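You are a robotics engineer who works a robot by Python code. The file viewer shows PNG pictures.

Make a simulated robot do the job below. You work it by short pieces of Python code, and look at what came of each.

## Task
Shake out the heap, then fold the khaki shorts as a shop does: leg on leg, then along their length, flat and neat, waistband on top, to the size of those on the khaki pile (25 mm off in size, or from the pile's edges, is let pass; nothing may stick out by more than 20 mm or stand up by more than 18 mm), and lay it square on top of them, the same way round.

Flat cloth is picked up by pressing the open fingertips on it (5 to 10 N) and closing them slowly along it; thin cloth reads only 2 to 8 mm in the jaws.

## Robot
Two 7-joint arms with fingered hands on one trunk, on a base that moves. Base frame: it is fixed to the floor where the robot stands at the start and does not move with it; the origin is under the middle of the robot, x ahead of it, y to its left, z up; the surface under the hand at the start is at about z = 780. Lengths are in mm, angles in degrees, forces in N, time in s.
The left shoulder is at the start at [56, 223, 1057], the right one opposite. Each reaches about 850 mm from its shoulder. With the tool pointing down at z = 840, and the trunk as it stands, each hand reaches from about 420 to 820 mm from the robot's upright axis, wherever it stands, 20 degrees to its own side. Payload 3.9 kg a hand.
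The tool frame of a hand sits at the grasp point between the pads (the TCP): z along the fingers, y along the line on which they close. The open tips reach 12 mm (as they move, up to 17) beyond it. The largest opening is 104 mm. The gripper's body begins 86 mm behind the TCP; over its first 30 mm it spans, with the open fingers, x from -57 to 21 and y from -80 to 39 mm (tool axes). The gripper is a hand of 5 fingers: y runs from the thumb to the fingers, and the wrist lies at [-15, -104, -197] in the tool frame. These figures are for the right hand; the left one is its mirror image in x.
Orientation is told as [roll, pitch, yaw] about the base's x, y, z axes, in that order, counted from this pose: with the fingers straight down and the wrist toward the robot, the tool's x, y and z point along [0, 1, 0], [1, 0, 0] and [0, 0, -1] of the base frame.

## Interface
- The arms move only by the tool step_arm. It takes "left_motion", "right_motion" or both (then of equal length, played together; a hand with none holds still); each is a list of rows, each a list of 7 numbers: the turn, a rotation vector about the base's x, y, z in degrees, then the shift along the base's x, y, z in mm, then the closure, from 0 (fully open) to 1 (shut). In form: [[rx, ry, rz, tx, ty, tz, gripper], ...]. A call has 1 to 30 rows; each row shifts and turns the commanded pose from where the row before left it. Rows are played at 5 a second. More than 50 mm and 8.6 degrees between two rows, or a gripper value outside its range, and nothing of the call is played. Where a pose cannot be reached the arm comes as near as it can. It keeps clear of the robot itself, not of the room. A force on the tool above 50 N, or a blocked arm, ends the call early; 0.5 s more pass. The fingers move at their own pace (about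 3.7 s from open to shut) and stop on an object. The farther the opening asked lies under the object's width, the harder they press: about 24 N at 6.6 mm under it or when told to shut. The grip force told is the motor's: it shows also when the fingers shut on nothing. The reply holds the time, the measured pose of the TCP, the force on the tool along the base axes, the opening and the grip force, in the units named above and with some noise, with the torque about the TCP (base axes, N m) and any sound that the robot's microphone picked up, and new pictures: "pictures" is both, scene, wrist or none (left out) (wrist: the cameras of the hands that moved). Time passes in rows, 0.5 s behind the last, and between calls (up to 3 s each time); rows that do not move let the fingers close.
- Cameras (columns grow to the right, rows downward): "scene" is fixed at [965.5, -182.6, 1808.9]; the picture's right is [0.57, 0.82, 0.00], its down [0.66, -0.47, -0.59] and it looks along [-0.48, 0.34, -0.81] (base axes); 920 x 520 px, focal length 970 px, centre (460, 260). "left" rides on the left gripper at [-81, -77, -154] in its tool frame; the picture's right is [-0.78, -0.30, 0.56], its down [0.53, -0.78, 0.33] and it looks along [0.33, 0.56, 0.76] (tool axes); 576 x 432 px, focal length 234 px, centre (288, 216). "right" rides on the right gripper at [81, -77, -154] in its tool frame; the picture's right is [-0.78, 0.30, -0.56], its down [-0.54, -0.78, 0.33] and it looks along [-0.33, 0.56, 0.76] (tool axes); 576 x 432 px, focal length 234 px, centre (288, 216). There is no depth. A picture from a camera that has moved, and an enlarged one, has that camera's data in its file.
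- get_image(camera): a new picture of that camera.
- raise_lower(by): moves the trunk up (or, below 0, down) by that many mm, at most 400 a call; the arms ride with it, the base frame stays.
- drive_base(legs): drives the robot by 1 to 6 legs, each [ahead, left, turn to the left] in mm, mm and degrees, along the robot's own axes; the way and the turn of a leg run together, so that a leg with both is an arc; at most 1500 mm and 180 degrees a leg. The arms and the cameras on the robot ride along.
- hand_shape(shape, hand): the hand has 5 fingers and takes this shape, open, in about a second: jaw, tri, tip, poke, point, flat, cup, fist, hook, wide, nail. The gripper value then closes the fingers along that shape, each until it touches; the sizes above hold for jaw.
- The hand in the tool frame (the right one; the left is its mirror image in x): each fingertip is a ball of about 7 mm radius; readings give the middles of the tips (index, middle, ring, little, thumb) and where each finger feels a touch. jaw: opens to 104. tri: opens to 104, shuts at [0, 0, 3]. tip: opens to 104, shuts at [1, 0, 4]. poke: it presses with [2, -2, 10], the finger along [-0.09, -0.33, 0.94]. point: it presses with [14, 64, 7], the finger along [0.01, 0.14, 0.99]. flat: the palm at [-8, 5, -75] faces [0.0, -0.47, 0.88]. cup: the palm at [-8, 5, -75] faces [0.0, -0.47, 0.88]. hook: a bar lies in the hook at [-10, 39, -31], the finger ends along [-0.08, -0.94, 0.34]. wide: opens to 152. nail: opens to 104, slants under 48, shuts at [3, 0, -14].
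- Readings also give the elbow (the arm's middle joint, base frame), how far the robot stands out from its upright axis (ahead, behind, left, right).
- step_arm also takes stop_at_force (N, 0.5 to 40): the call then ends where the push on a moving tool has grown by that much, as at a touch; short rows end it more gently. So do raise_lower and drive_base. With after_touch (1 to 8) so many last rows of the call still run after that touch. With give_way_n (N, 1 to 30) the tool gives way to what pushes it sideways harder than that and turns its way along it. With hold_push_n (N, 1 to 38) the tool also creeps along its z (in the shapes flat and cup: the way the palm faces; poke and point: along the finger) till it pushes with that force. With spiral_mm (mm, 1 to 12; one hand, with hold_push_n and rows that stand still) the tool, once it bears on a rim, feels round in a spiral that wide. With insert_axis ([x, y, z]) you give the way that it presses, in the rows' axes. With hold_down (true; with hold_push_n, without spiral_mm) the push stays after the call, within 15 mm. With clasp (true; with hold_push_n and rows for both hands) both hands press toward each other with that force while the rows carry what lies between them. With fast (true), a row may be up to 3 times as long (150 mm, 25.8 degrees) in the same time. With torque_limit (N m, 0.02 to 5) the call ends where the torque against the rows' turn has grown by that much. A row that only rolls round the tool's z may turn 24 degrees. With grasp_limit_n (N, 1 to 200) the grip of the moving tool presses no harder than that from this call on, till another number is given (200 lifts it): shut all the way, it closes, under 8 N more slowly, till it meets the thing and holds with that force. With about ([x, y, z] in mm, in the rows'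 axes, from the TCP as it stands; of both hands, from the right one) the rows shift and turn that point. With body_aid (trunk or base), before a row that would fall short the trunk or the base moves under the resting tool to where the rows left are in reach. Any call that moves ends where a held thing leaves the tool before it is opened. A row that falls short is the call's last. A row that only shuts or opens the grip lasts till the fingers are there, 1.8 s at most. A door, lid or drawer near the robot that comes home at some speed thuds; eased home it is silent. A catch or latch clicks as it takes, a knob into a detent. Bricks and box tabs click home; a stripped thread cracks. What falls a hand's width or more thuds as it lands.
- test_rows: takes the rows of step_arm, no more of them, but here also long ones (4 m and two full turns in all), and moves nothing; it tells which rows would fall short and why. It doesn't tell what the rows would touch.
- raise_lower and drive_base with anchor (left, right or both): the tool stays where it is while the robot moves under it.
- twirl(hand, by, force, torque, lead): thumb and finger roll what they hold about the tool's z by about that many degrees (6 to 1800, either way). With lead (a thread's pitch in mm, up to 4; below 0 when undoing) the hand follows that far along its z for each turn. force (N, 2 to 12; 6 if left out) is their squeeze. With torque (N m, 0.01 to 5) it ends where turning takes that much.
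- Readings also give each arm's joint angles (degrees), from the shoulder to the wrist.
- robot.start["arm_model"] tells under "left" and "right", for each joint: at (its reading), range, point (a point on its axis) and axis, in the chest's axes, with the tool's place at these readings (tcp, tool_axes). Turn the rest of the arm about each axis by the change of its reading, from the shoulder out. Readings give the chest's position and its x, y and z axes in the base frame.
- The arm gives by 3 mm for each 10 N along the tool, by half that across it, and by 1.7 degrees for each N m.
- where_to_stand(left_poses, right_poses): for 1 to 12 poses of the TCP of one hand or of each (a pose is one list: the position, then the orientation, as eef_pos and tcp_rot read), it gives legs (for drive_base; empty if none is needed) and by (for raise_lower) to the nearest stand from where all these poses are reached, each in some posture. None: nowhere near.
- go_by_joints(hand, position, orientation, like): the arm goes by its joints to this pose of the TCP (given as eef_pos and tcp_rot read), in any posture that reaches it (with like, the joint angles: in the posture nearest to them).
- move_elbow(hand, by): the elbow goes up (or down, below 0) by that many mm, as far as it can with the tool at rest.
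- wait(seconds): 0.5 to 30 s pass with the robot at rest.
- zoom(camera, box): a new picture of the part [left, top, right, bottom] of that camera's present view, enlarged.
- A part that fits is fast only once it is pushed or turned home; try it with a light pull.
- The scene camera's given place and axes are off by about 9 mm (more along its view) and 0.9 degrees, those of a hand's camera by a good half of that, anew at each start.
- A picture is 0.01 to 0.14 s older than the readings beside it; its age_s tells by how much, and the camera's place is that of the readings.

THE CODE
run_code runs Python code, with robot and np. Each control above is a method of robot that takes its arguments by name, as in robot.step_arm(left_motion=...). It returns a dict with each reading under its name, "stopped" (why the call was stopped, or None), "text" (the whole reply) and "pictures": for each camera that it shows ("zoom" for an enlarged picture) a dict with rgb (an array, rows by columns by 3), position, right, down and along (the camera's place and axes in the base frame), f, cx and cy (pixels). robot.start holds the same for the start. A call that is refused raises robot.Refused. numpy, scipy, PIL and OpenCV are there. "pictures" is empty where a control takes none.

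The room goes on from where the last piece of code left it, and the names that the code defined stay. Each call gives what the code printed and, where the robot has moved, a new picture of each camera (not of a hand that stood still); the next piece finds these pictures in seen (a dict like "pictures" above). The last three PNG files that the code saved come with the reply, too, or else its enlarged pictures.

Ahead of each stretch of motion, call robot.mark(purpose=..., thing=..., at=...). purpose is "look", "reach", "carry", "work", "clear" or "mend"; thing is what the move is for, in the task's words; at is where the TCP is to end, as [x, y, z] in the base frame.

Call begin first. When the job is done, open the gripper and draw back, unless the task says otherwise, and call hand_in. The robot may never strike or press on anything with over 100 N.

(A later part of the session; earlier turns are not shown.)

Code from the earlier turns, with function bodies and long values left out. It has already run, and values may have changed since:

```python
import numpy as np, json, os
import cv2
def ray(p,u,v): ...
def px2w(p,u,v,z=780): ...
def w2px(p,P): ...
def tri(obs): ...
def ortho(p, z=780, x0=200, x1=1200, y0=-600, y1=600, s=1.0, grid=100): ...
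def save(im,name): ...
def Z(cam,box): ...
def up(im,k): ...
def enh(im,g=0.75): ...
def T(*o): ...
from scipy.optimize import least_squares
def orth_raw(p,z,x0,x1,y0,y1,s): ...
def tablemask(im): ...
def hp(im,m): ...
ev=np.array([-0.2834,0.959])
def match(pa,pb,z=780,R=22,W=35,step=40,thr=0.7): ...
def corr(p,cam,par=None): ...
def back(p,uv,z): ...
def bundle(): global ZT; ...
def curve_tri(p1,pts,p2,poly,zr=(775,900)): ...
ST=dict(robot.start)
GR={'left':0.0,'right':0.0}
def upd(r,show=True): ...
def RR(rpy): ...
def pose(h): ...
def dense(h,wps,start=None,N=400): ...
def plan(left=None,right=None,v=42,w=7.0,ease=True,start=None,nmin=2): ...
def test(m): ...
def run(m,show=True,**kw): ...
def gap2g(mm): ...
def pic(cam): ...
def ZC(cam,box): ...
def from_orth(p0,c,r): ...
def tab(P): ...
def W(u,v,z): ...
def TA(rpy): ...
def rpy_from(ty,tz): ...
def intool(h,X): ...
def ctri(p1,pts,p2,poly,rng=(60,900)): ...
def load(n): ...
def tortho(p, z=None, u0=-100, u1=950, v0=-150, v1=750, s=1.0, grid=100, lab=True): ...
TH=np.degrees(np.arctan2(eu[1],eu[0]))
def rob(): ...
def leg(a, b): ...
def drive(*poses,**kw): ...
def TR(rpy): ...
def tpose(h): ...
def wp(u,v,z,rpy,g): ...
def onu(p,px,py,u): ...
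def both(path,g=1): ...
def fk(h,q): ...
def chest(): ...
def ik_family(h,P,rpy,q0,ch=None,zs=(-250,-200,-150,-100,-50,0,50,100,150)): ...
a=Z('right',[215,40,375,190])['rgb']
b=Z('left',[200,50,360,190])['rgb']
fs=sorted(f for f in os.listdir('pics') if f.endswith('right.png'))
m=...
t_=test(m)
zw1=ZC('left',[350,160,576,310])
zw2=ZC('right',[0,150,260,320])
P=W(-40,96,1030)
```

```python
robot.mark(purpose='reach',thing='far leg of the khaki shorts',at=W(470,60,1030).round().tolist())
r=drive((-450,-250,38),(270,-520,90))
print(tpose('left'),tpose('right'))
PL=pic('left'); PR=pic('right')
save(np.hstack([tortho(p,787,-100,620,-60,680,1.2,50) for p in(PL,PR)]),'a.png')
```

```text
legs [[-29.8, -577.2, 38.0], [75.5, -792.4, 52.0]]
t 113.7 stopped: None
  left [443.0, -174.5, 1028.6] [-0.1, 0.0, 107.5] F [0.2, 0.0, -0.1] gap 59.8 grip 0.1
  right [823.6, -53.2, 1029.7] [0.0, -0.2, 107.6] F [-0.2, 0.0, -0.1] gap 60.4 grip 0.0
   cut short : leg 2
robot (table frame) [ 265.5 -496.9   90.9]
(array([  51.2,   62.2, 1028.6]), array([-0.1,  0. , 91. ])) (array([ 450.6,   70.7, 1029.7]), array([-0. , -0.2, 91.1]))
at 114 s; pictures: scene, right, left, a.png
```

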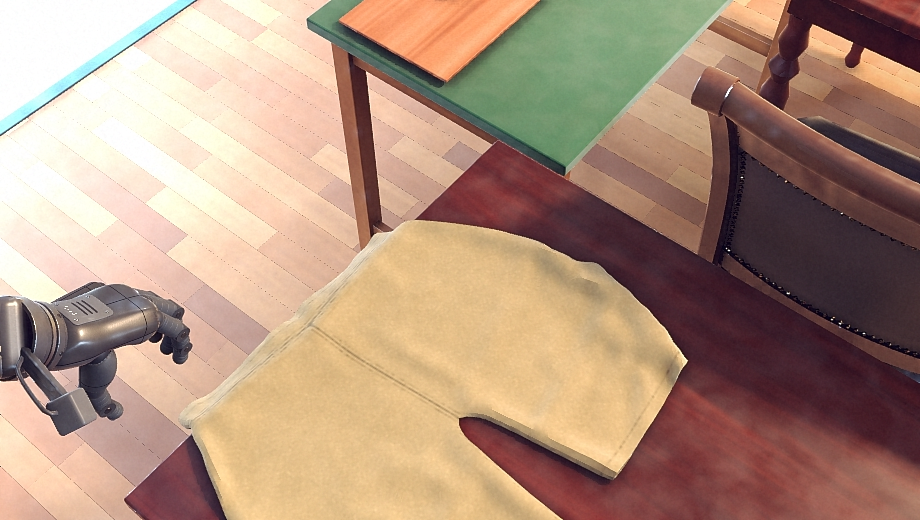

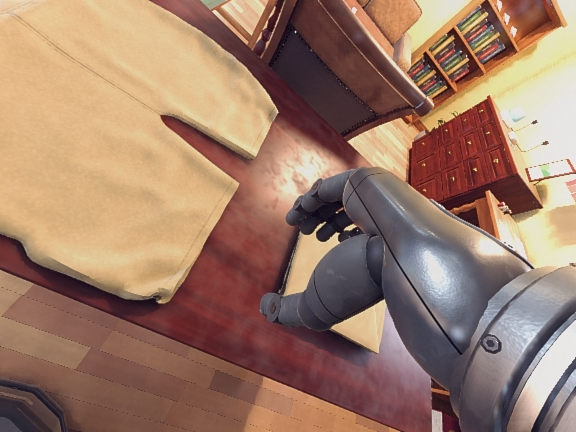

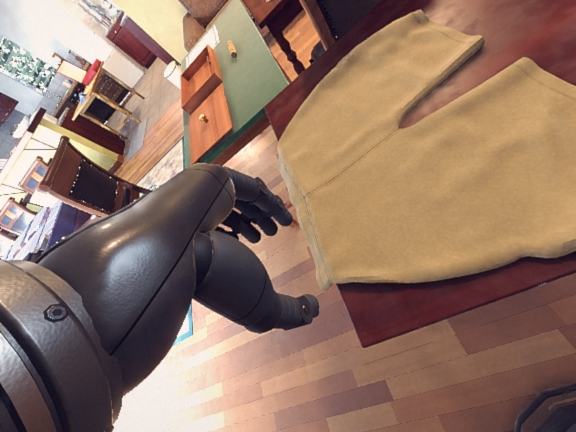

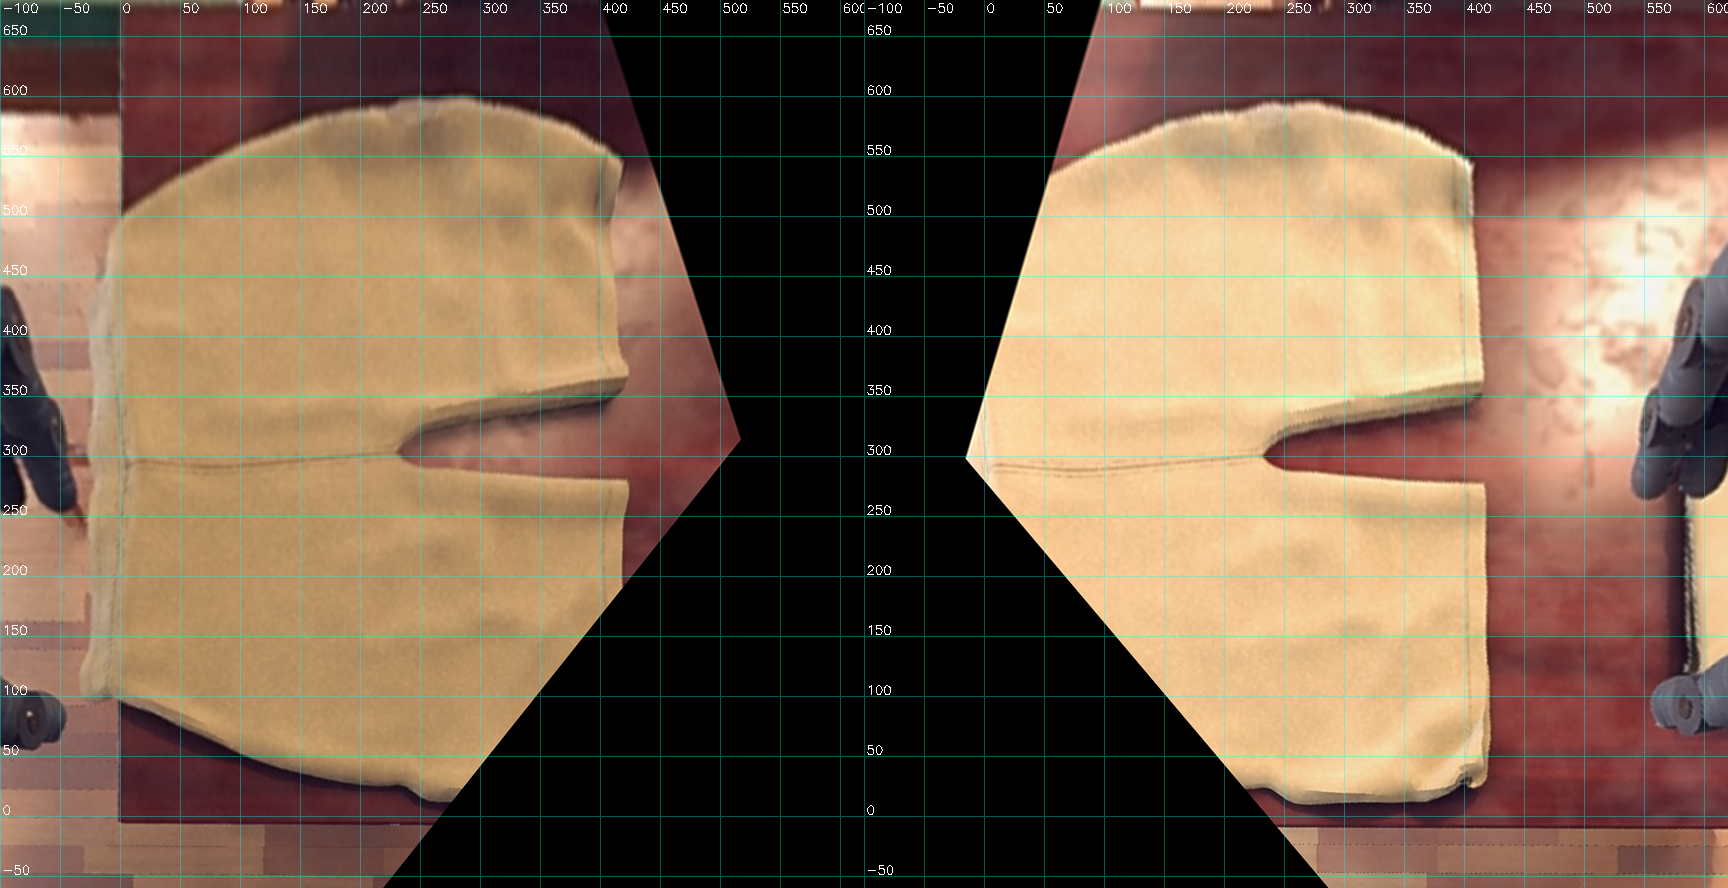

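```python
print(r['text'][:400]); print([l for l in r['text'].split('\n') if 'short' in l or 'sound' in l or 'bump' in l])
zh=ZC('right',[90,215,230,325]); zh2=ZC('right',[190,60,300,175])
save(up(enh(zh['rgb']),2),'a.png'); save(up(enh(zh2['rgb']),2),'b.png')
```

```text
time: 113.7
left_eef_pos: [443.0, -174.5, 1028.6]
left_tcp_rot: [-0.1, 0.0, 107.5]
left_force: [0.2, 0.0, -0.1]
left_moment: [-0.01, 0.02, 0.0]
left_finger_gap: 59.8
left_grip_force: 0.1
left_shape: jaw
left_fingertips: [[-6.2, 38.0, 4.0], [11.7, 36.9, 3.9], [26.8, 36.6, -0.7], [43.6, 40.3, -12.2], [-0.1, -37.5, 3.1]]
left_joint angles: [108.5, 44.8, -71.0, 99.8, 70.8, -91.9, 51.4]
left_elbow: [29
['cut short: leg 2']
at 114 s; pictures: a.png, b.png
```

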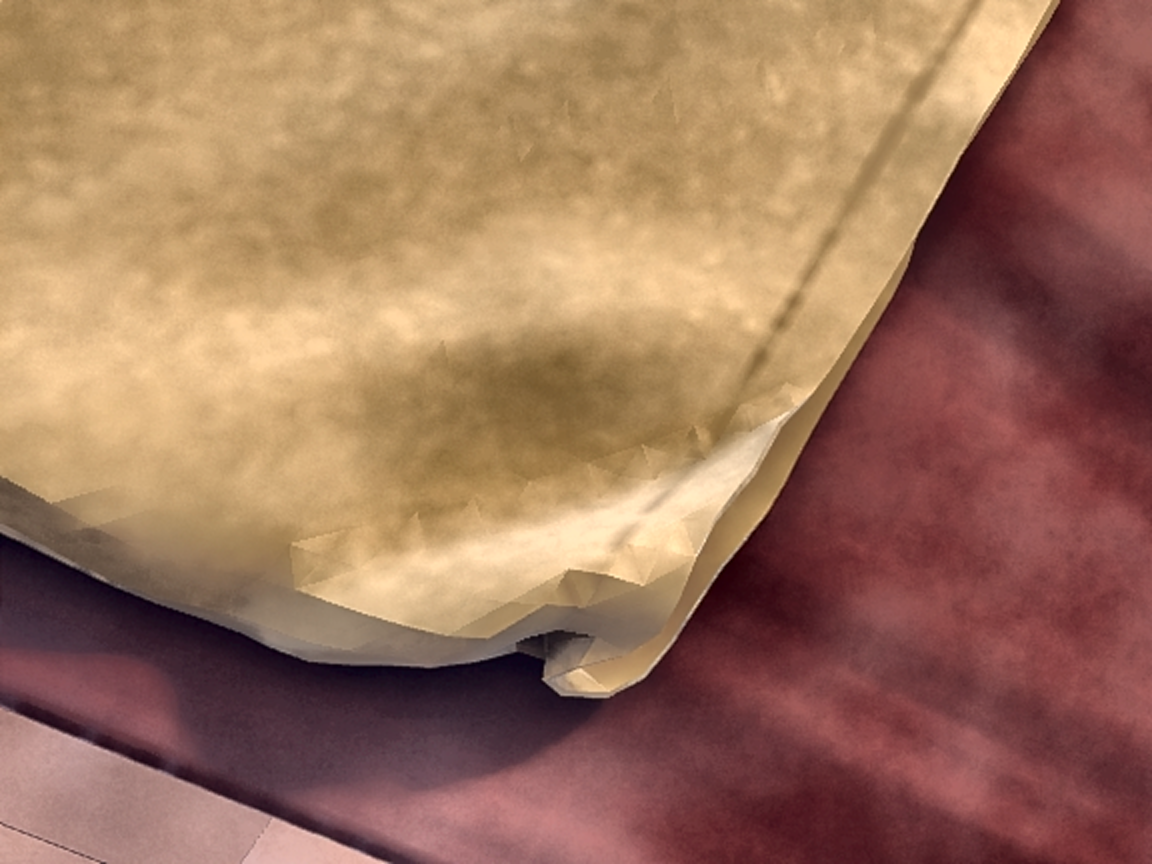

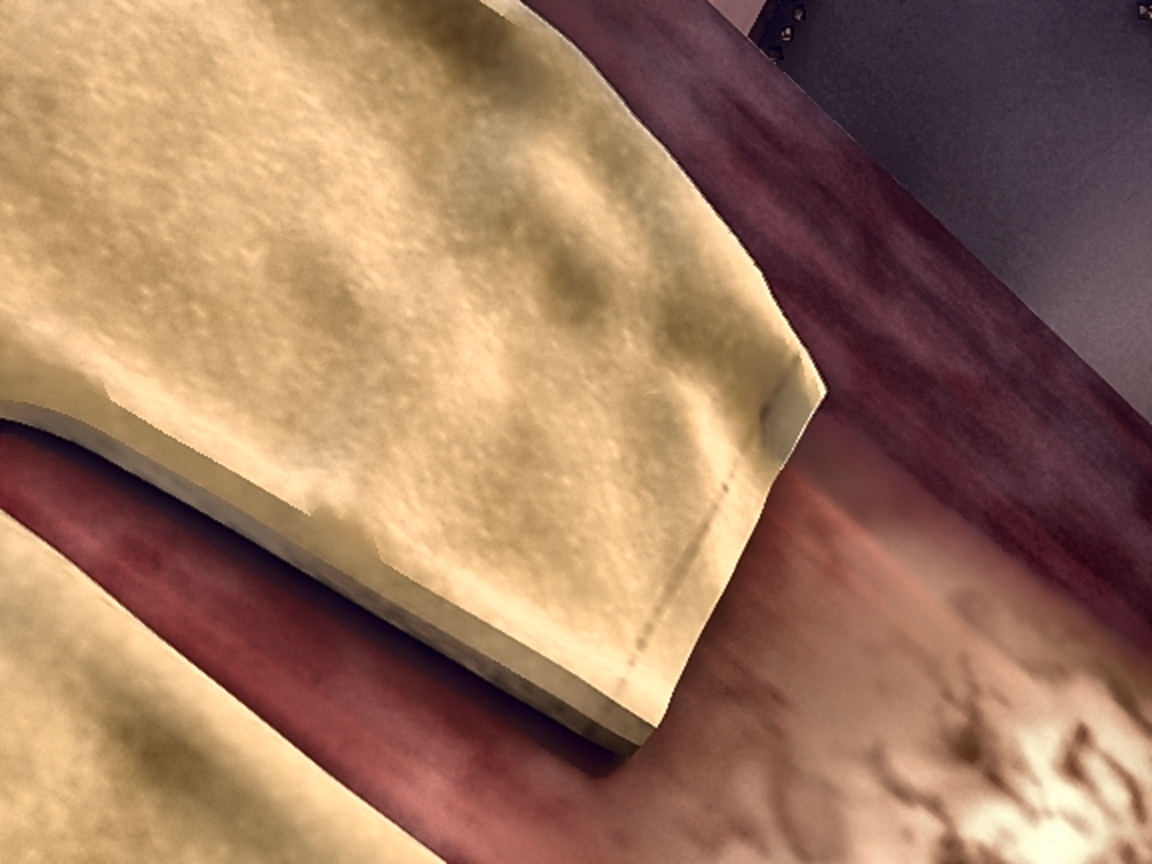

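```python
Rold=PR; Rraw0=robot.get_image(camera='right')['pictures']['right']
def tipw(h,i): p,r_=pose(h); return p+TA(r_)@np.array(ST[h+'_fingertips'][i])
def for_tip(h,i,uvz,rpy): return W(*uvz)-TA(TR(rpy))@np.array(ST[h+'_fingertips'][i])
rp=[0,-35,145]
P=for_tip('right',4,(462,28,838),rp)
m=plan(right=[(P,TR(rp),GR['right'])],v=36,w=6.5); t_=test(m); print(len(m['right_motion']),t_)
robot.mark(purpose='reach',thing='dented hem corner of the khaki shorts',at=for_tip('right',4,(408,42,790),rp).round().tolist())
if 'every row is in reach' in t_: r=run(m)
print(tab(tipw('right',4)).round(),tab(tipw('right',0)).round())
```

```text
11 {'every row is in reach': ''}
t 116.5 stopped: None
  left [443.6, -174.7, 1028.9] [-0.1, 0.0, 107.5] F [0.1, 0.0, 0.0] gap 59.8 grip 0.0
  right [819.5, -82.3, 861.6] [0.0, -35.0, 161.4] F [0.4, 1.0, -0.1] gap 60.4 grip 0.1
   right joints allow a turn about the tool's z of : [0.0, -160.0]
[463.  28. 838.] [408.  57. 880.]
at 117 s; pictures: scene, right
```

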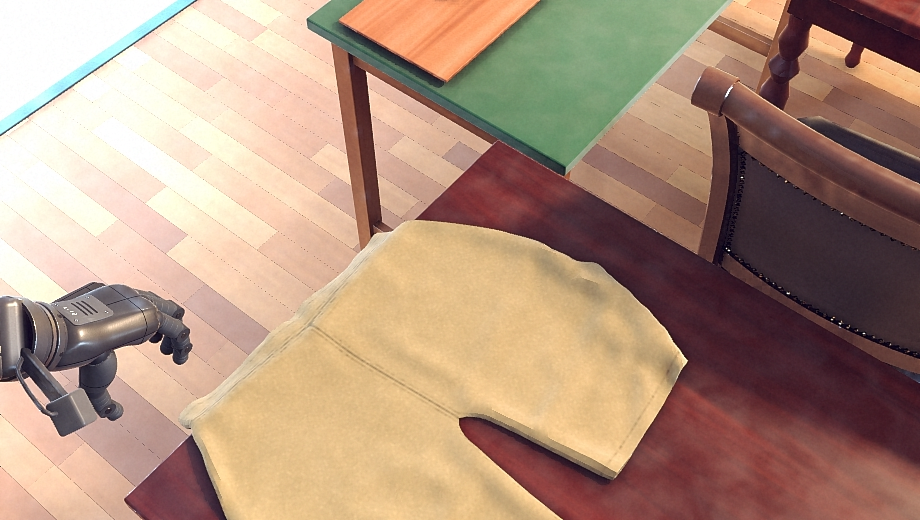

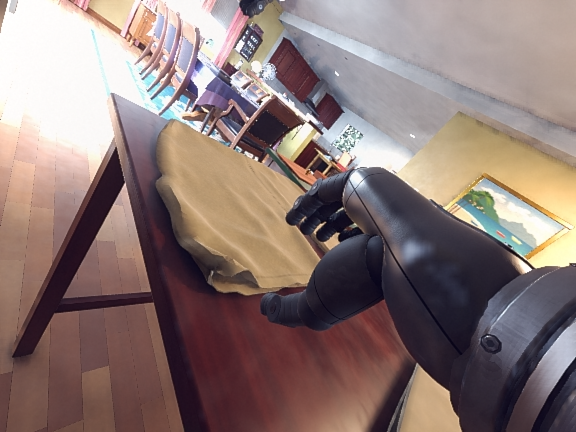

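```python
zh3=ZC('right',[175,215,305,315])
save(up(enh(zh3['rgb']),2.2),'a.png')
print(tab(zh3['position']).round(),ST['right_joint angles'])
```

```text
[ 517. -110.  942.] [63.5, 67.3, -62.3, 106.7, 121.2, -23.5, -48.6]
at 117 s; pictures: a.png
```

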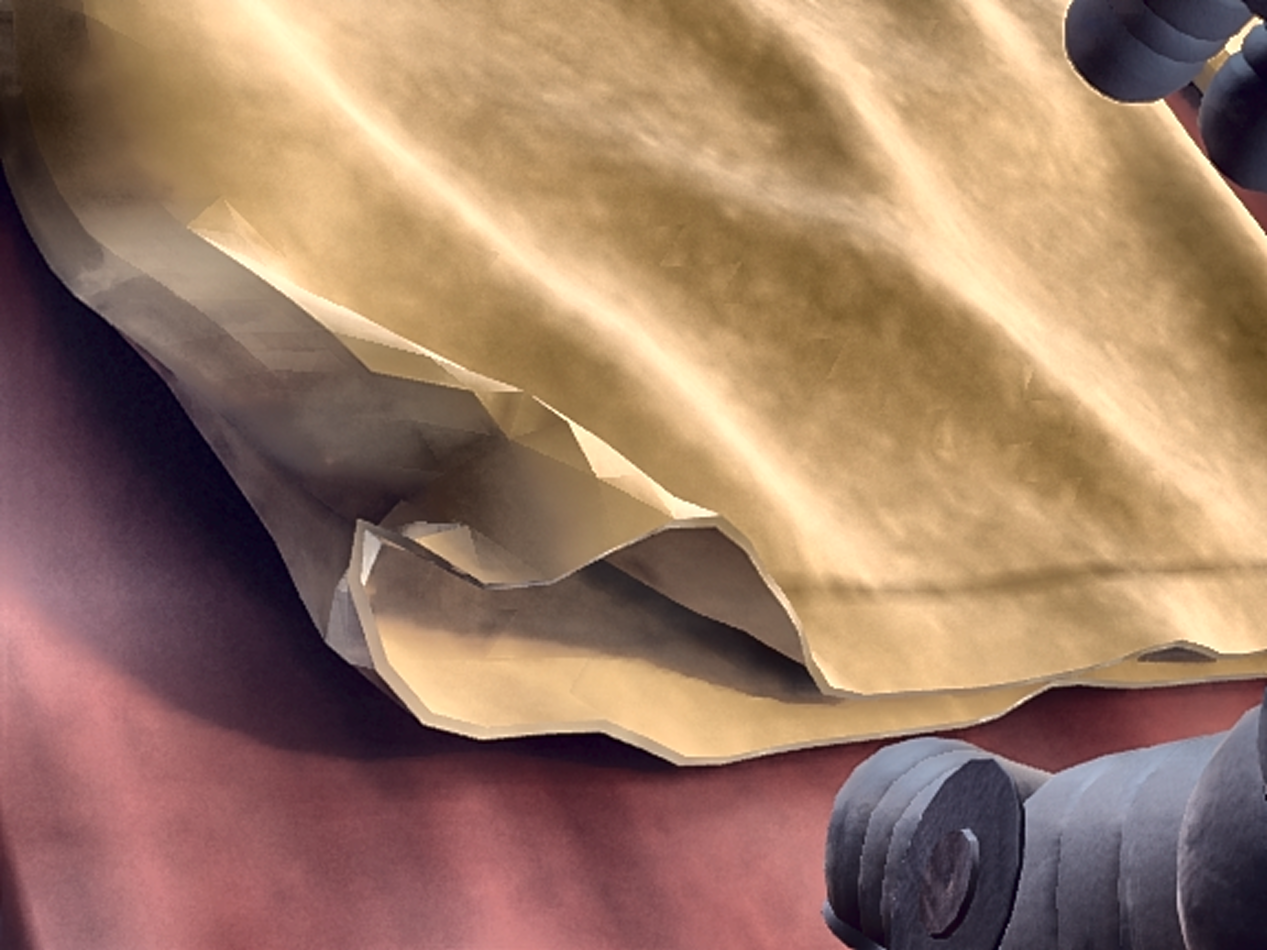

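```python
for n,a,b in(('seam',(360,520),(545,682)),('bottom a',(425,725),(645,680)),('bottom b',(680,765),(765,518)),('top foot',(825,693),(790,415))):
    X,res=tri([(zh3,a[0]/2.2,a[1]/2.2),(zh,b[0]/2,b[1]/2)]); print(n,tab(X).round(),res)
top=np.array([(545,682),(600,660),(650,640),(685,590),(697,555),(740,490),(790,415),(830,360)])/2
for P,e in ctri(zh3,np.array([(430,555),(485,587),(560,578),(670,527),(720,522),(770,585),(805,655)])/2.2,zh,top,(150,320)): print('top',tab(P).round(),round(e,1))
bot=np.array([(545,682),(560,695),(610,697),(645,680),(680,625),(720,565),(765,518),(820,400),(910,255)])/2
for P,e in ctri(zh3,np.array([(355,580),(385,680),(480,737),(605,733),(850,745)])/2.2,zh,bot,(150,320)): print('bottom',tab(P).round(),round(e,1))
print((w2px(zh3,tipw('right',4))*2.2).round(),(w2px(zh3,tipw('right',0))*2.2).round())
```

```text
seam [404.  23. 800.] [array([-3.4, -1.8]), array([ 2.5, -0.9])]
bottom a [419.  31. 789.] [array([-3.2, -1.7]), array([ 2.3, -0.7])]
bottom b [424.  66. 784.] [array([-2.8, -1.5]), array([ 2. , -0.4])]
top foot [419.  85. 788.] [array([-9.4, -5.3]), array([ 7.3, -1.1])]
top [409.  29. 801.] 0.5
top [413.  34. 801.] 0.2
top [415.  40. 804.] 0.4
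top [413.  51. 809.] 0.4
top [413.  58. 810.] 0.4
top [415.  71. 801.] 0.2
top [416.  85. 790.] 0.2
bottom [409.  23. 798.] 0.3
bottom [416.  27. 792.] 0.5
bottom [420.  41. 786.] 0.3
bottom [421.  56. 786.] 0.2
bottom [421. 100. 778.] 0.2
[924. 819.] [1123.    7.]
at 117 s; pictures: none, as the robot has not moved
```

```python
rp=[0,-35,145]
pts=[(434,52,799),(409,50,795),(407,24,791.5),(428,14,794),(455,5,835)]
m=plan(right=[(for_tip('right',4,q,rp),TR(rp),GR['right']) for q in pts],v=13); t_=test(m); print(len(m['right_motion']),t_)
robot.mark(purpose='work',thing='smooth the hem corner of the khaki shorts',at=for_tip('right',4,pts[-1],rp).round().tolist())
if 'every row is in reach' in t_: r=run(m)
zh4=ZC('right',[170,205,320,325]); save(up(enh(zh4['rgb']),2.2),'a.png')
```

```text
15 {'every row is in reach': ''}
t 119.9 stopped: None
  left [443.5, -174.6, 1028.7] [-0.1, 0.0, 107.5] F [0.2, 0.2, 0.0] gap 59.8 grip 0.0
  right [818.3, -106.2, 859.5] [0.0, -34.9, 161.4] F [0.5, 0.6, 0.2] gap 60.4 grip 0.0
   right joints allow a turn about the tool's z of : [0.0, -170.0]
at 120 s; pictures: scene, right, a.png
```

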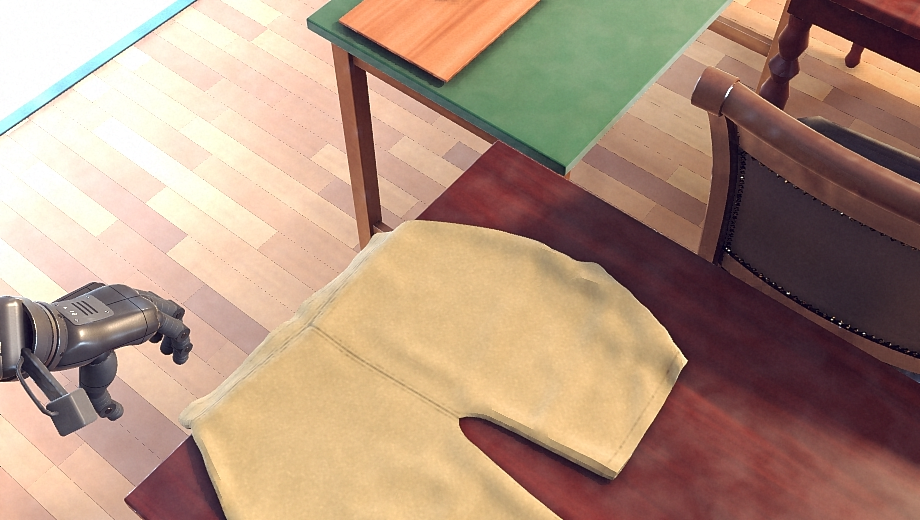

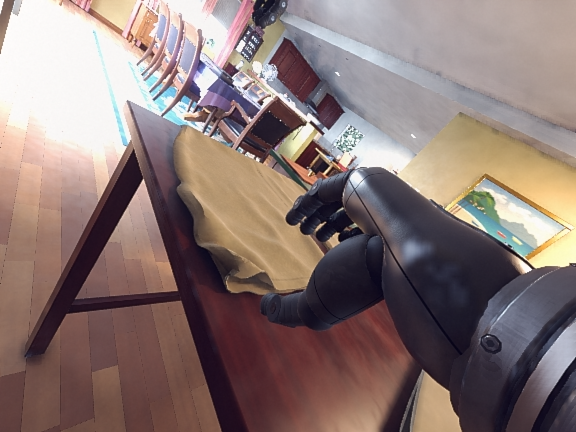

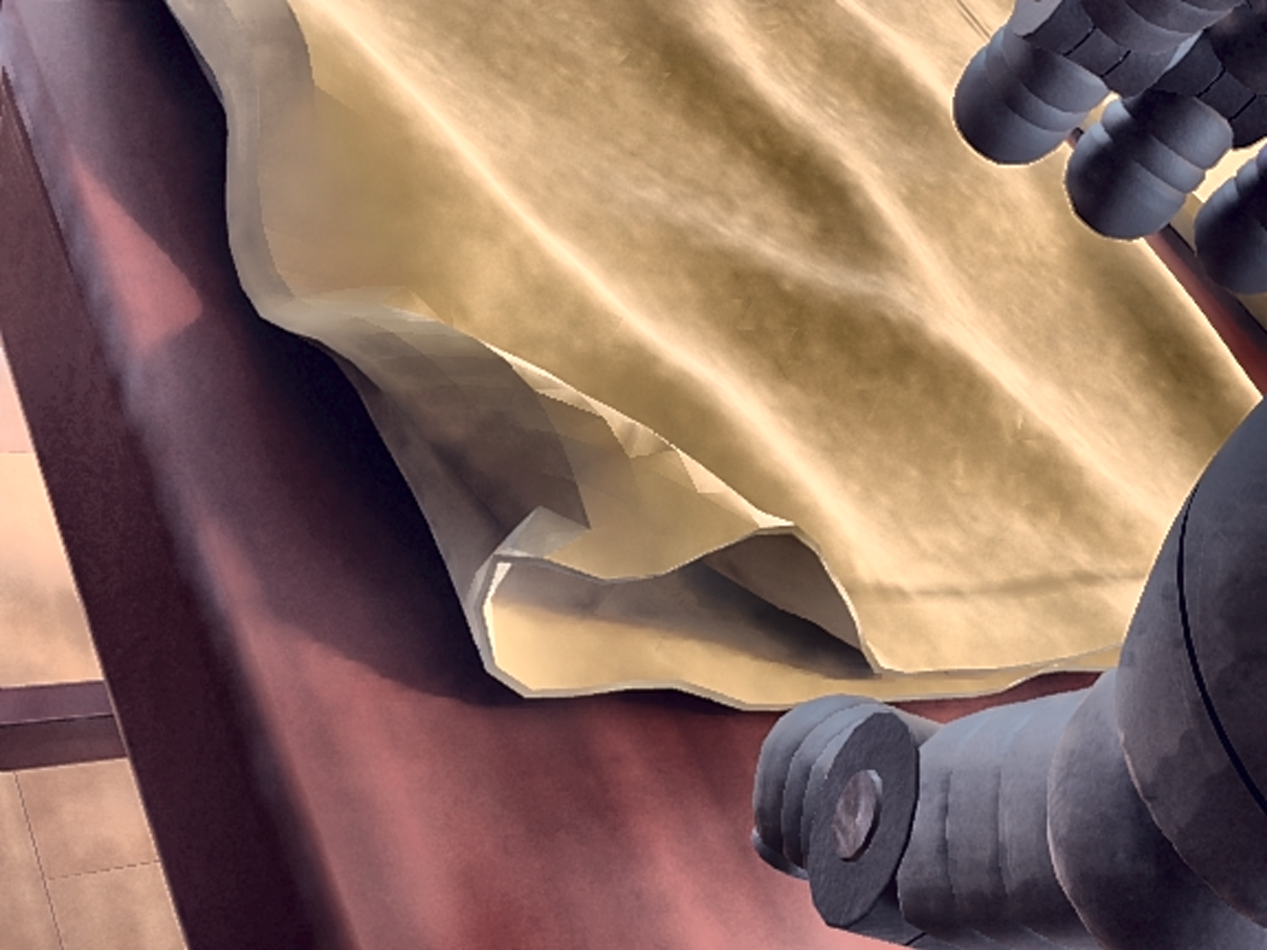

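```python
p100=corr(load('100_scene'),'scene')
def sym(pa,pb,p,rb):
    f=lambda x: np.r_[w2px(p,W(rb[0]+x[0],rb[1]-x[1],x[2]))-pa,w2px(p,W(rb[0]+x[0],rb[1]+x[1],x[2]))-pb]
    s=least_squares(f,[100,120,850]); return s.x.round(),s.fun.round()
print('chest bottom front',sym((105,290),(258,128),p100,(-282,296)))
print('leg A foot',[tab(px2w(pic('right'),*q,0)).round() for q in((26,355),(42,353))])
save(np.hstack([tortho(corr(load('130_scene'),'scene'),z,-1000,-200,-100,700,1.0,100) for z in(120,200)]),'a.png')
save(tortho(Rold,150,-100,700,-700,-50,1.2,50),'b.png')
```

```text
chest bottom front (array([ 79., 144., 862.]), array([ -9., -10.,  10.,  12.]))
leg A foot [array([54., 24., -0.]), array([57., 55.,  0.])]
Traceback (most recent call last):
  File "code54", line 7, in <module>
    save(np.hstack([tortho(corr(load('130_scene'),'scene'),z,-1000,-200,-100,700,1.0,100) for z in(120,200)]),'a.png')
                                ~~~~^^^^^^^^^^^^^
  File "code36", line 3, in load
    d=json.load(open(f'pics/{n}.json')); p={k:(np.array(v,float) if isinstance(v,list) else v) for k,v in d.items()}; p['rgb']=np.array(Image.open(f'pics/{n}.png').convert('RGB')); return p
                ~~~~^^^^^^^^^^^^^^^^^^
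FileNotFoundError: [Errno 2] No such file or directory: 'pics/130_scene.json'
at 120 s; pictures: none, as the robot has not moved
```

```python
save(np.hstack([tortho(corr(load('125_scene'),'scene'),z,-1000,-200,-100,700,1.0,100) for z in(100,180)]),'a.png')
```

```text
at 120 s; pictures: a.png
```

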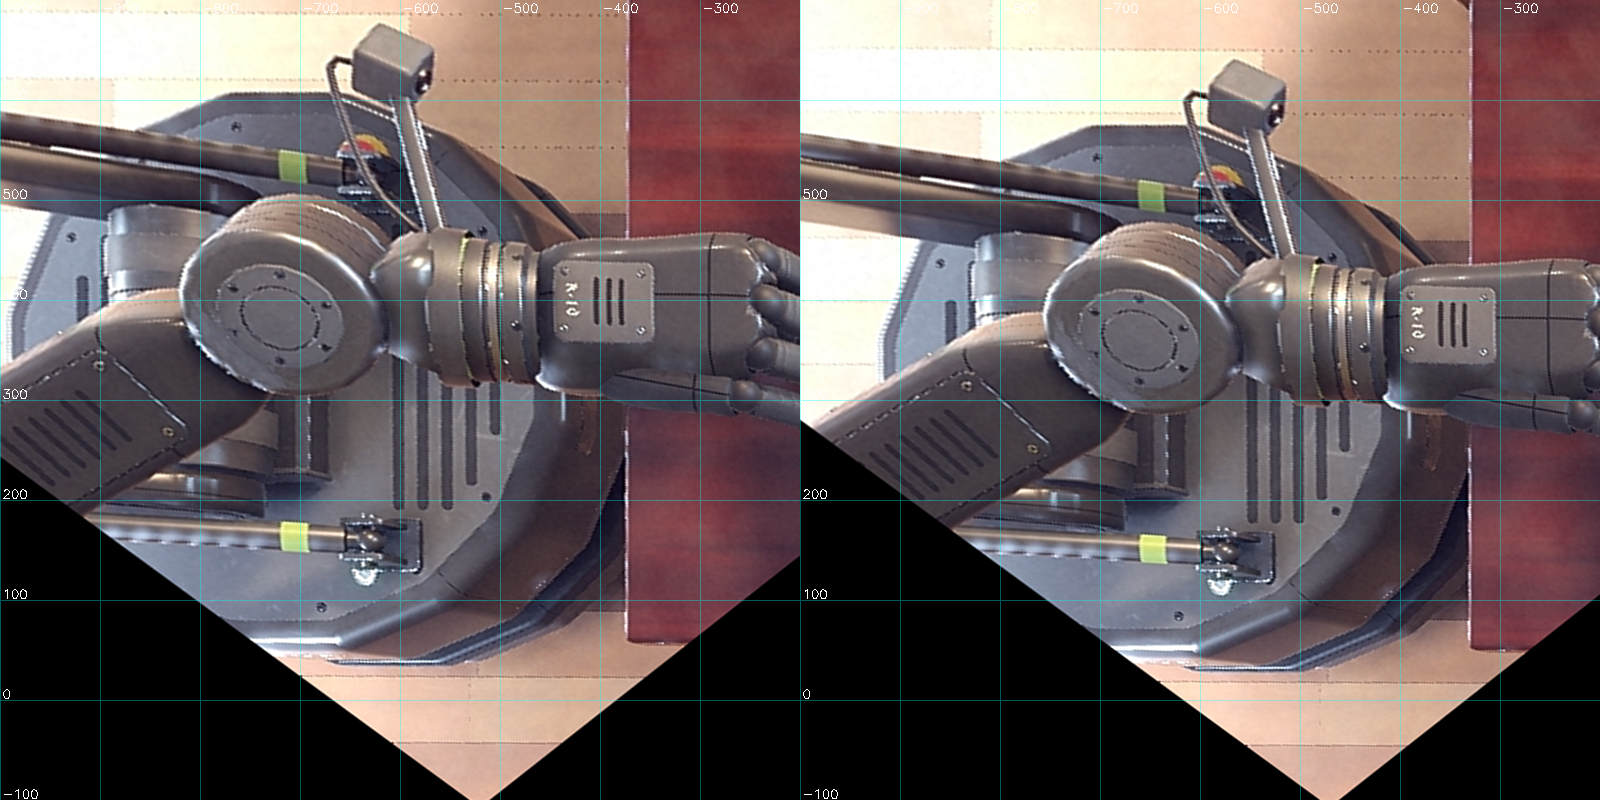

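```python
def rel(u,v,z,rpy,g,stand):
    # a table-frame pose as wanted at 'stand', moved to where it is with the robot standing as now
    now=rob(); dth=now[2]-stand[2]; d=RR([0,0,dth]).apply([u-stand[0],v-stand[1],0])
    return (W(now[0]+d[0],now[1]+d[1],z),(RR([0,0,TH+dth])*RR(rpy)).as_euler('xyz',degrees=True),g)
S1=(280,-215,98); g=gap2g(50)
m=plan(left=[rel(50,400,980,[0,0,90],g,S1),rel(50,505,885,[0,0,90],g,S1)],right=[rel(400,420,900,[0,-15,115],g,S1),rel(335,545,885,[0,0,90],g,S1)],v=40,w=6.5)
t_=test(m); print(len(m['left_motion']),t_)
robot.mark(purpose='reach',thing='outer seam of the far leg of the khaki shorts',at=W(335,550,795).round().tolist())
if 'every row is in reach' in t_:
    r=run(m,show=False); r=drive(S1); print(tpose('left'),tpose('right'))
```

```text
13 {'every row is in reach': ''}
legs [[280.1, -36.4, 7.1]]
t 126.4 stopped: None
  left [319.0, 249.3, 885.9] [-0.2, 0.1, 106.2] F [0.1, 0.0, 0.1] gap 49.6 grip 0.1
  right [581.7, 366.9, 884.6] [0.1, -0.1, 106.5] F [-0.3, 0.1, 0.1] gap 50.2 grip 0.1
robot (table frame) [ 273.4 -218.7   98. ]
(array([ 52.4, 503.8, 885.9]), array([-0.2,  0.1, 89.7])) (array([337.7, 542.1, 884.6]), array([ 0.1, -0.1, 90. ]))
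at 126 s; pictures: scene, right, left
```

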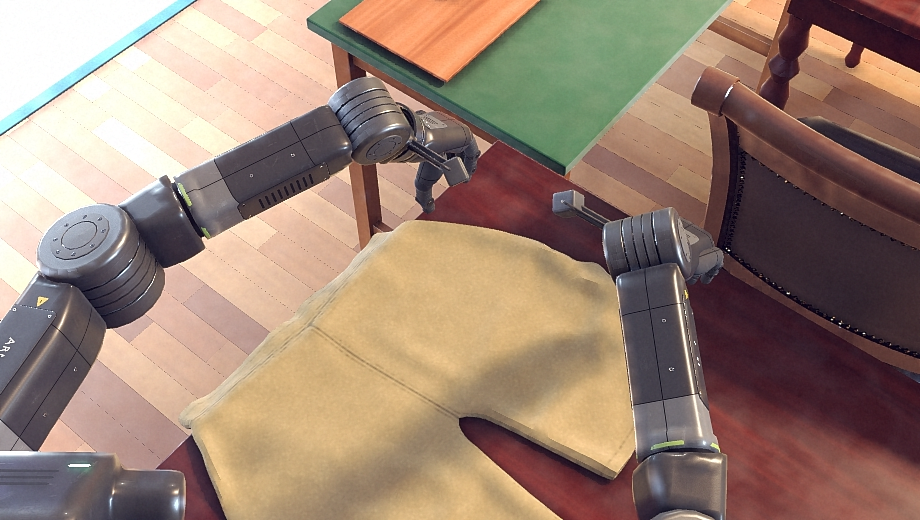

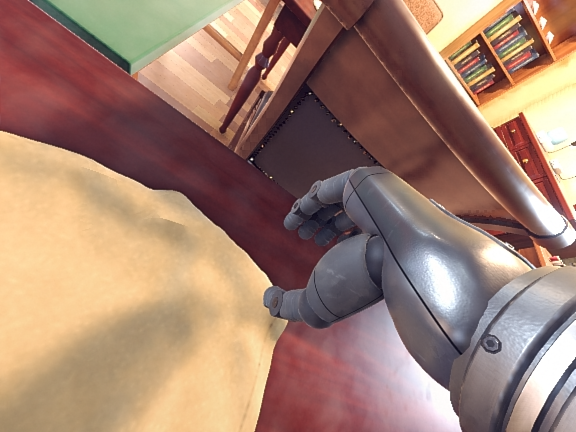

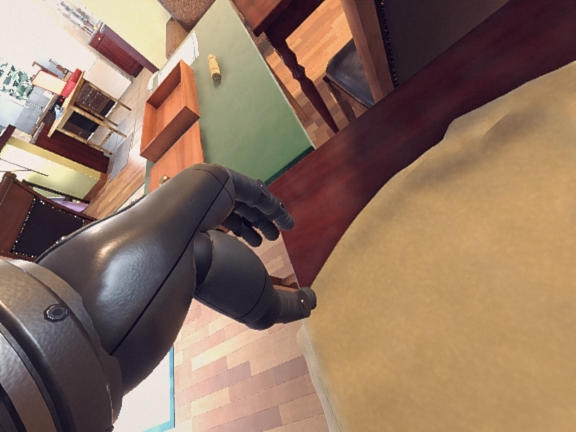

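```python
PL2=pic('left'); PR2=pic('right')
def marktips(im,u0,v1,s):
    for h in('left','right'):
        for i in range(5):
            t=tab(tipw(h,i)); cv2.circle(im,(int((t[0]-u0)*s),int((v1-t[1])*s)),int(7*s),(0,0,255) if i==4 else (255,0,255),1)
    return im
save(np.vstack([marktips(tortho(p,795,-80,480,400,720,2.2,50),-80,720,2.2) for p in(PL2,PR2)]),'a.png')
T((PL2,452,120),(PR2,180,191)); print(tab(T((PL2,443,141),(PR2,150,189))))
```

```text
[473. 384. 791.] [array([0.5, 0.3]), array([ 0.2, -0.5])]
[458. 360. 797.] [array([0.1, 0.1]), array([ 0.1, -0.1])]
[216.51595947 570.2845261  797.16506214]
at 126 s; pictures: a.png
```

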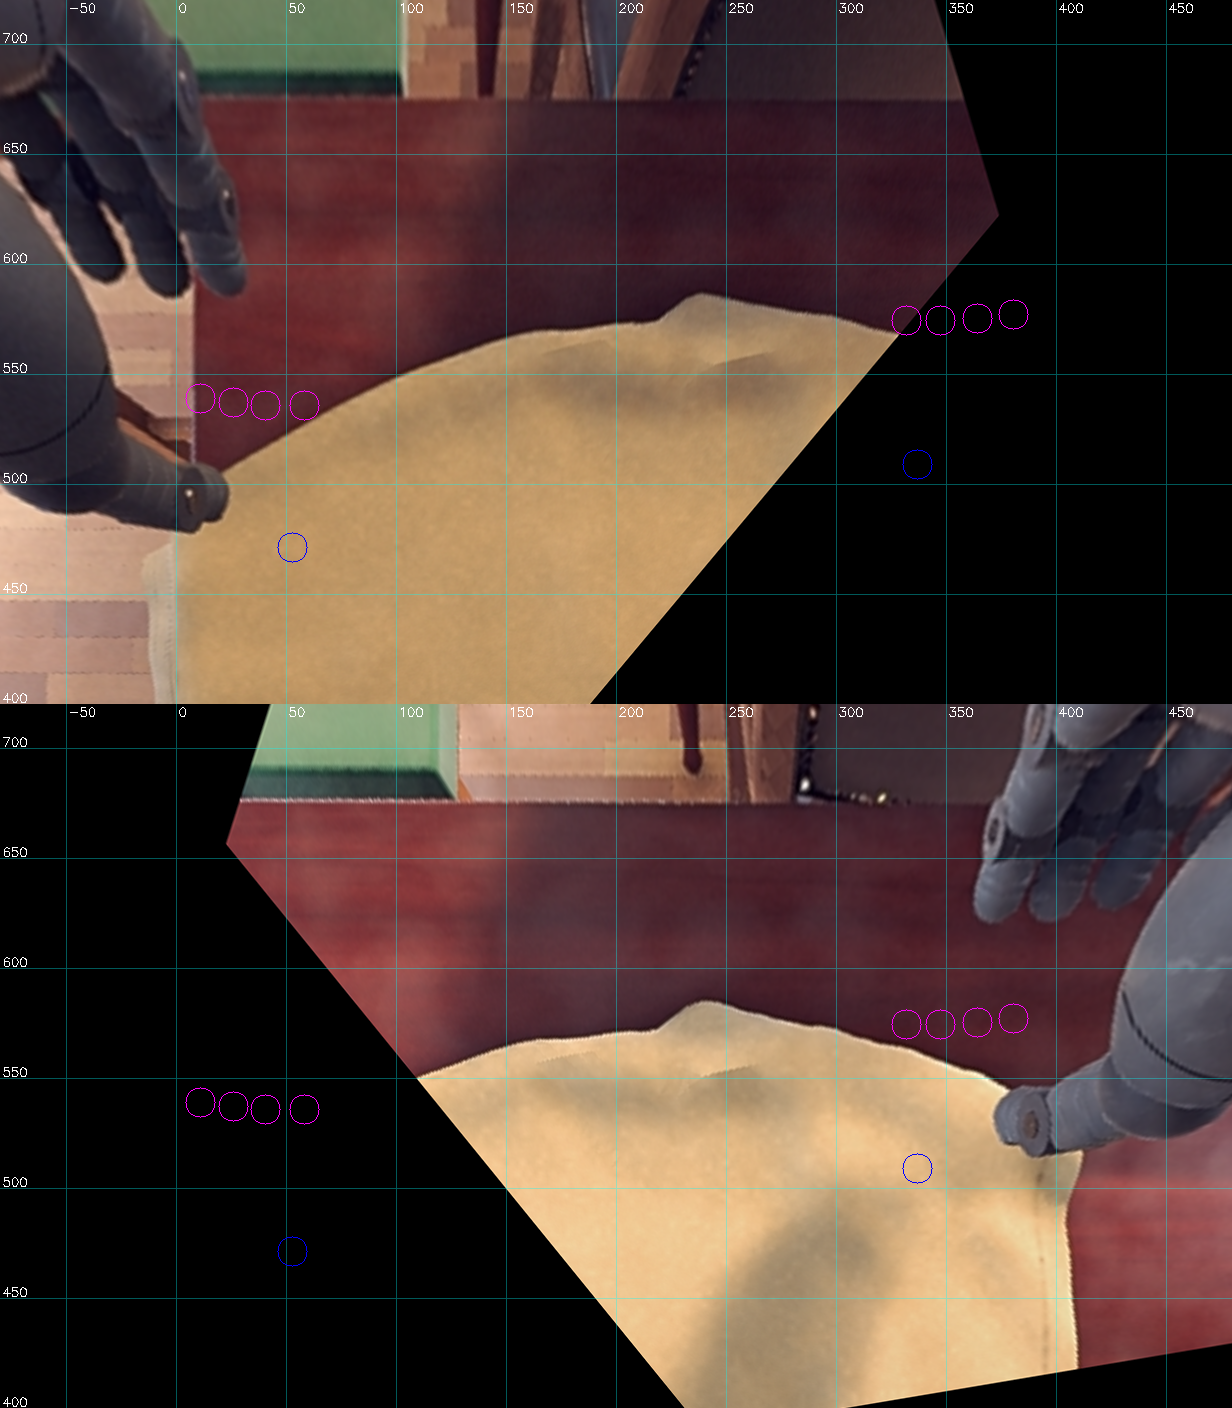

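```python
g=gap2g(46)
m=plan(left=[wp(50,509,800,[0,0,90],g)],right=[wp(338,546,802,[0,0,90],g)],v=30); t_=test(m); print(t_)
assert 'every row is in reach' in t_
robot.mark(purpose='reach',thing='outer seam of the far leg of the khaki shorts',at=W(338,546,794).round().tolist())
r=run(m,show=False); print(tpose('left'),tpose('right'),ST['left_force'],ST['right_force'])
robot.mark(purpose='work',thing='pinch up the outer seam of the khaki shorts',at=W(338,526,794).round().tolist())
still=[[0,0,0,0,0,0,g]]*4
r=run({'left_motion':still,'right_motion':still},hold_push_n=6); print(tpose('left'),tpose('right'))
for h in('left','right'): print(h,[tab(tipw(h,i)).round(1).tolist() for i in(0,1,2,4)])
```

```text
{'every row is in reach': ''}
(array([ 49.7, 508.9, 799.6]), array([-0.2,  0.1, 89.7])) (array([338.2, 545.7, 801.8]), array([ 0.1, -0.1, 90. ])) [0.0, 0.2, 0.2] [-0.2, 0.0, 0.3]
t 129.0 stopped: None
  left [315.2, 253.7, 792.9] [-0.2, 0.0, 106.2] F [0.2, 0.2, 5.0] gap 46.0 grip 0.0
  right [580.7, 370.6, 794.9] [0.1, -0.2, 106.6] F [0.0, 0.3, 4.0] gap 46.2 grip 0.0
   left_mean force : [0.04, 0.23, 1.11]
   right_mean force : [-0.34, 0.05, 1.07]
   left joints allow a turn about the tool's z of : [30.0, -50.0]
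   right joints allow a turn about the tool's z of : [40.0, -50.0]
(array([ 50. , 509.1, 792.9]), array([-0.2,  0. , 89.7])) (array([337.8, 546. , 794.9]), array([ 0.1, -0.2, 90.1]))
left [[55.8, 538.6, 789.2], [39.7, 541.2, 789.2], [23.4, 540.2, 793.0], [49.6, 477.8, 790.0]]
right [[331.0, 576.1, 790.6], [348.8, 577.2, 790.8], [364.1, 576.5, 794.4], [337.4, 515.2, 791.6]]
at 129 s; pictures: scene, right, left
```

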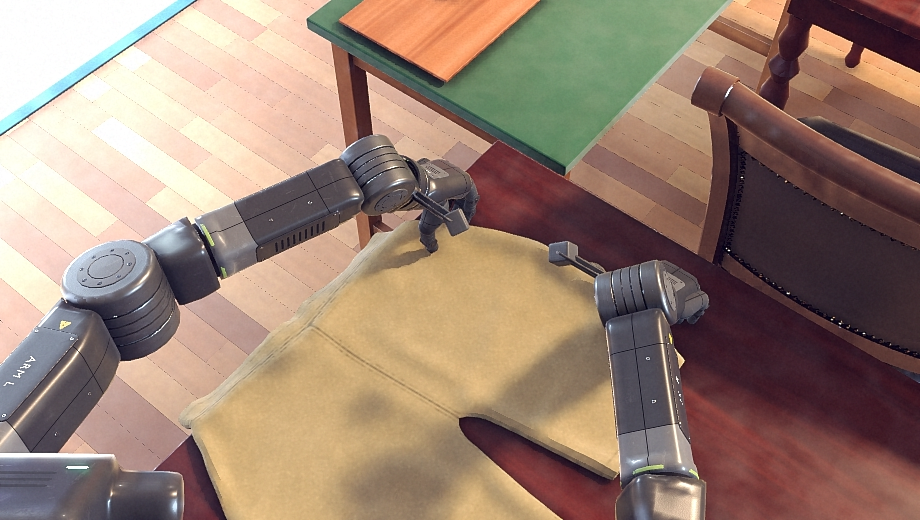

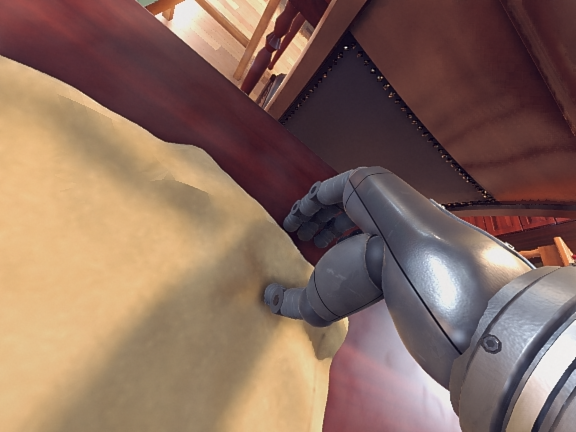

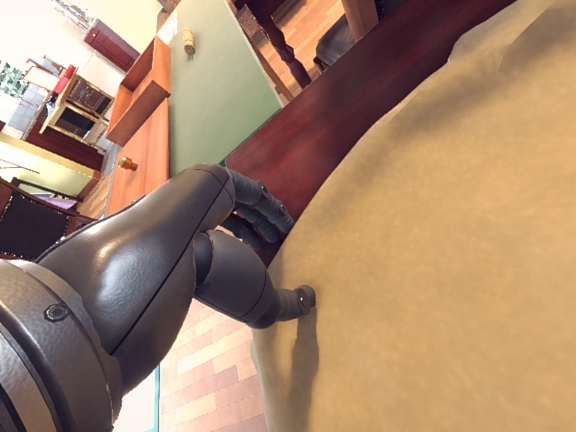

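```python
d=-ev*2.0
rows=[[0,0,0,float(d[0]),float(d[1]),0,float(x)] for x in np.linspace(g,1,11)[1:]]+[[0,0,0,0,0,0,1.0]]*2
r=run({'left_motion':rows,'right_motion':rows},hold_push_n=5); print(tpose('left'),tpose('right'))
save(np.hstack([up(enh(Z('left',[215,190,375,340])['rgb']),1.6),up(enh(Z('right',[215,190,375,340])['rgb']),1.6)]),'a.png')
```

```text
t 131.9 stopped: None
  left [321.0, 235.0, 793.4] [0.0, -0.4, 106.6] F [-1.0, 1.2, 6.9] gap 5.4 grip 23.8
  right [586.9, 352.0, 792.8] [0.2, -0.4, 106.5] F [-0.2, 1.8, 6.2] gap 10.0 grip 24.1
   left_mean force : [-0.12, 1.9, 6.45]
   right_mean force : [-1.0, 1.69, 5.95]
   left joints allow a turn about the tool's z of : [40.0, -60.0]
   right joints allow a turn about the tool's z of : [50.0, -60.0]
(array([ 50.3, 489.5, 793.4]), array([-0. , -0.4, 90.1])) (array([338.4, 526.4, 792.8]), array([ 0.2, -0.4, 90. ]))
at 132 s; pictures: scene, right, left, a.png
```

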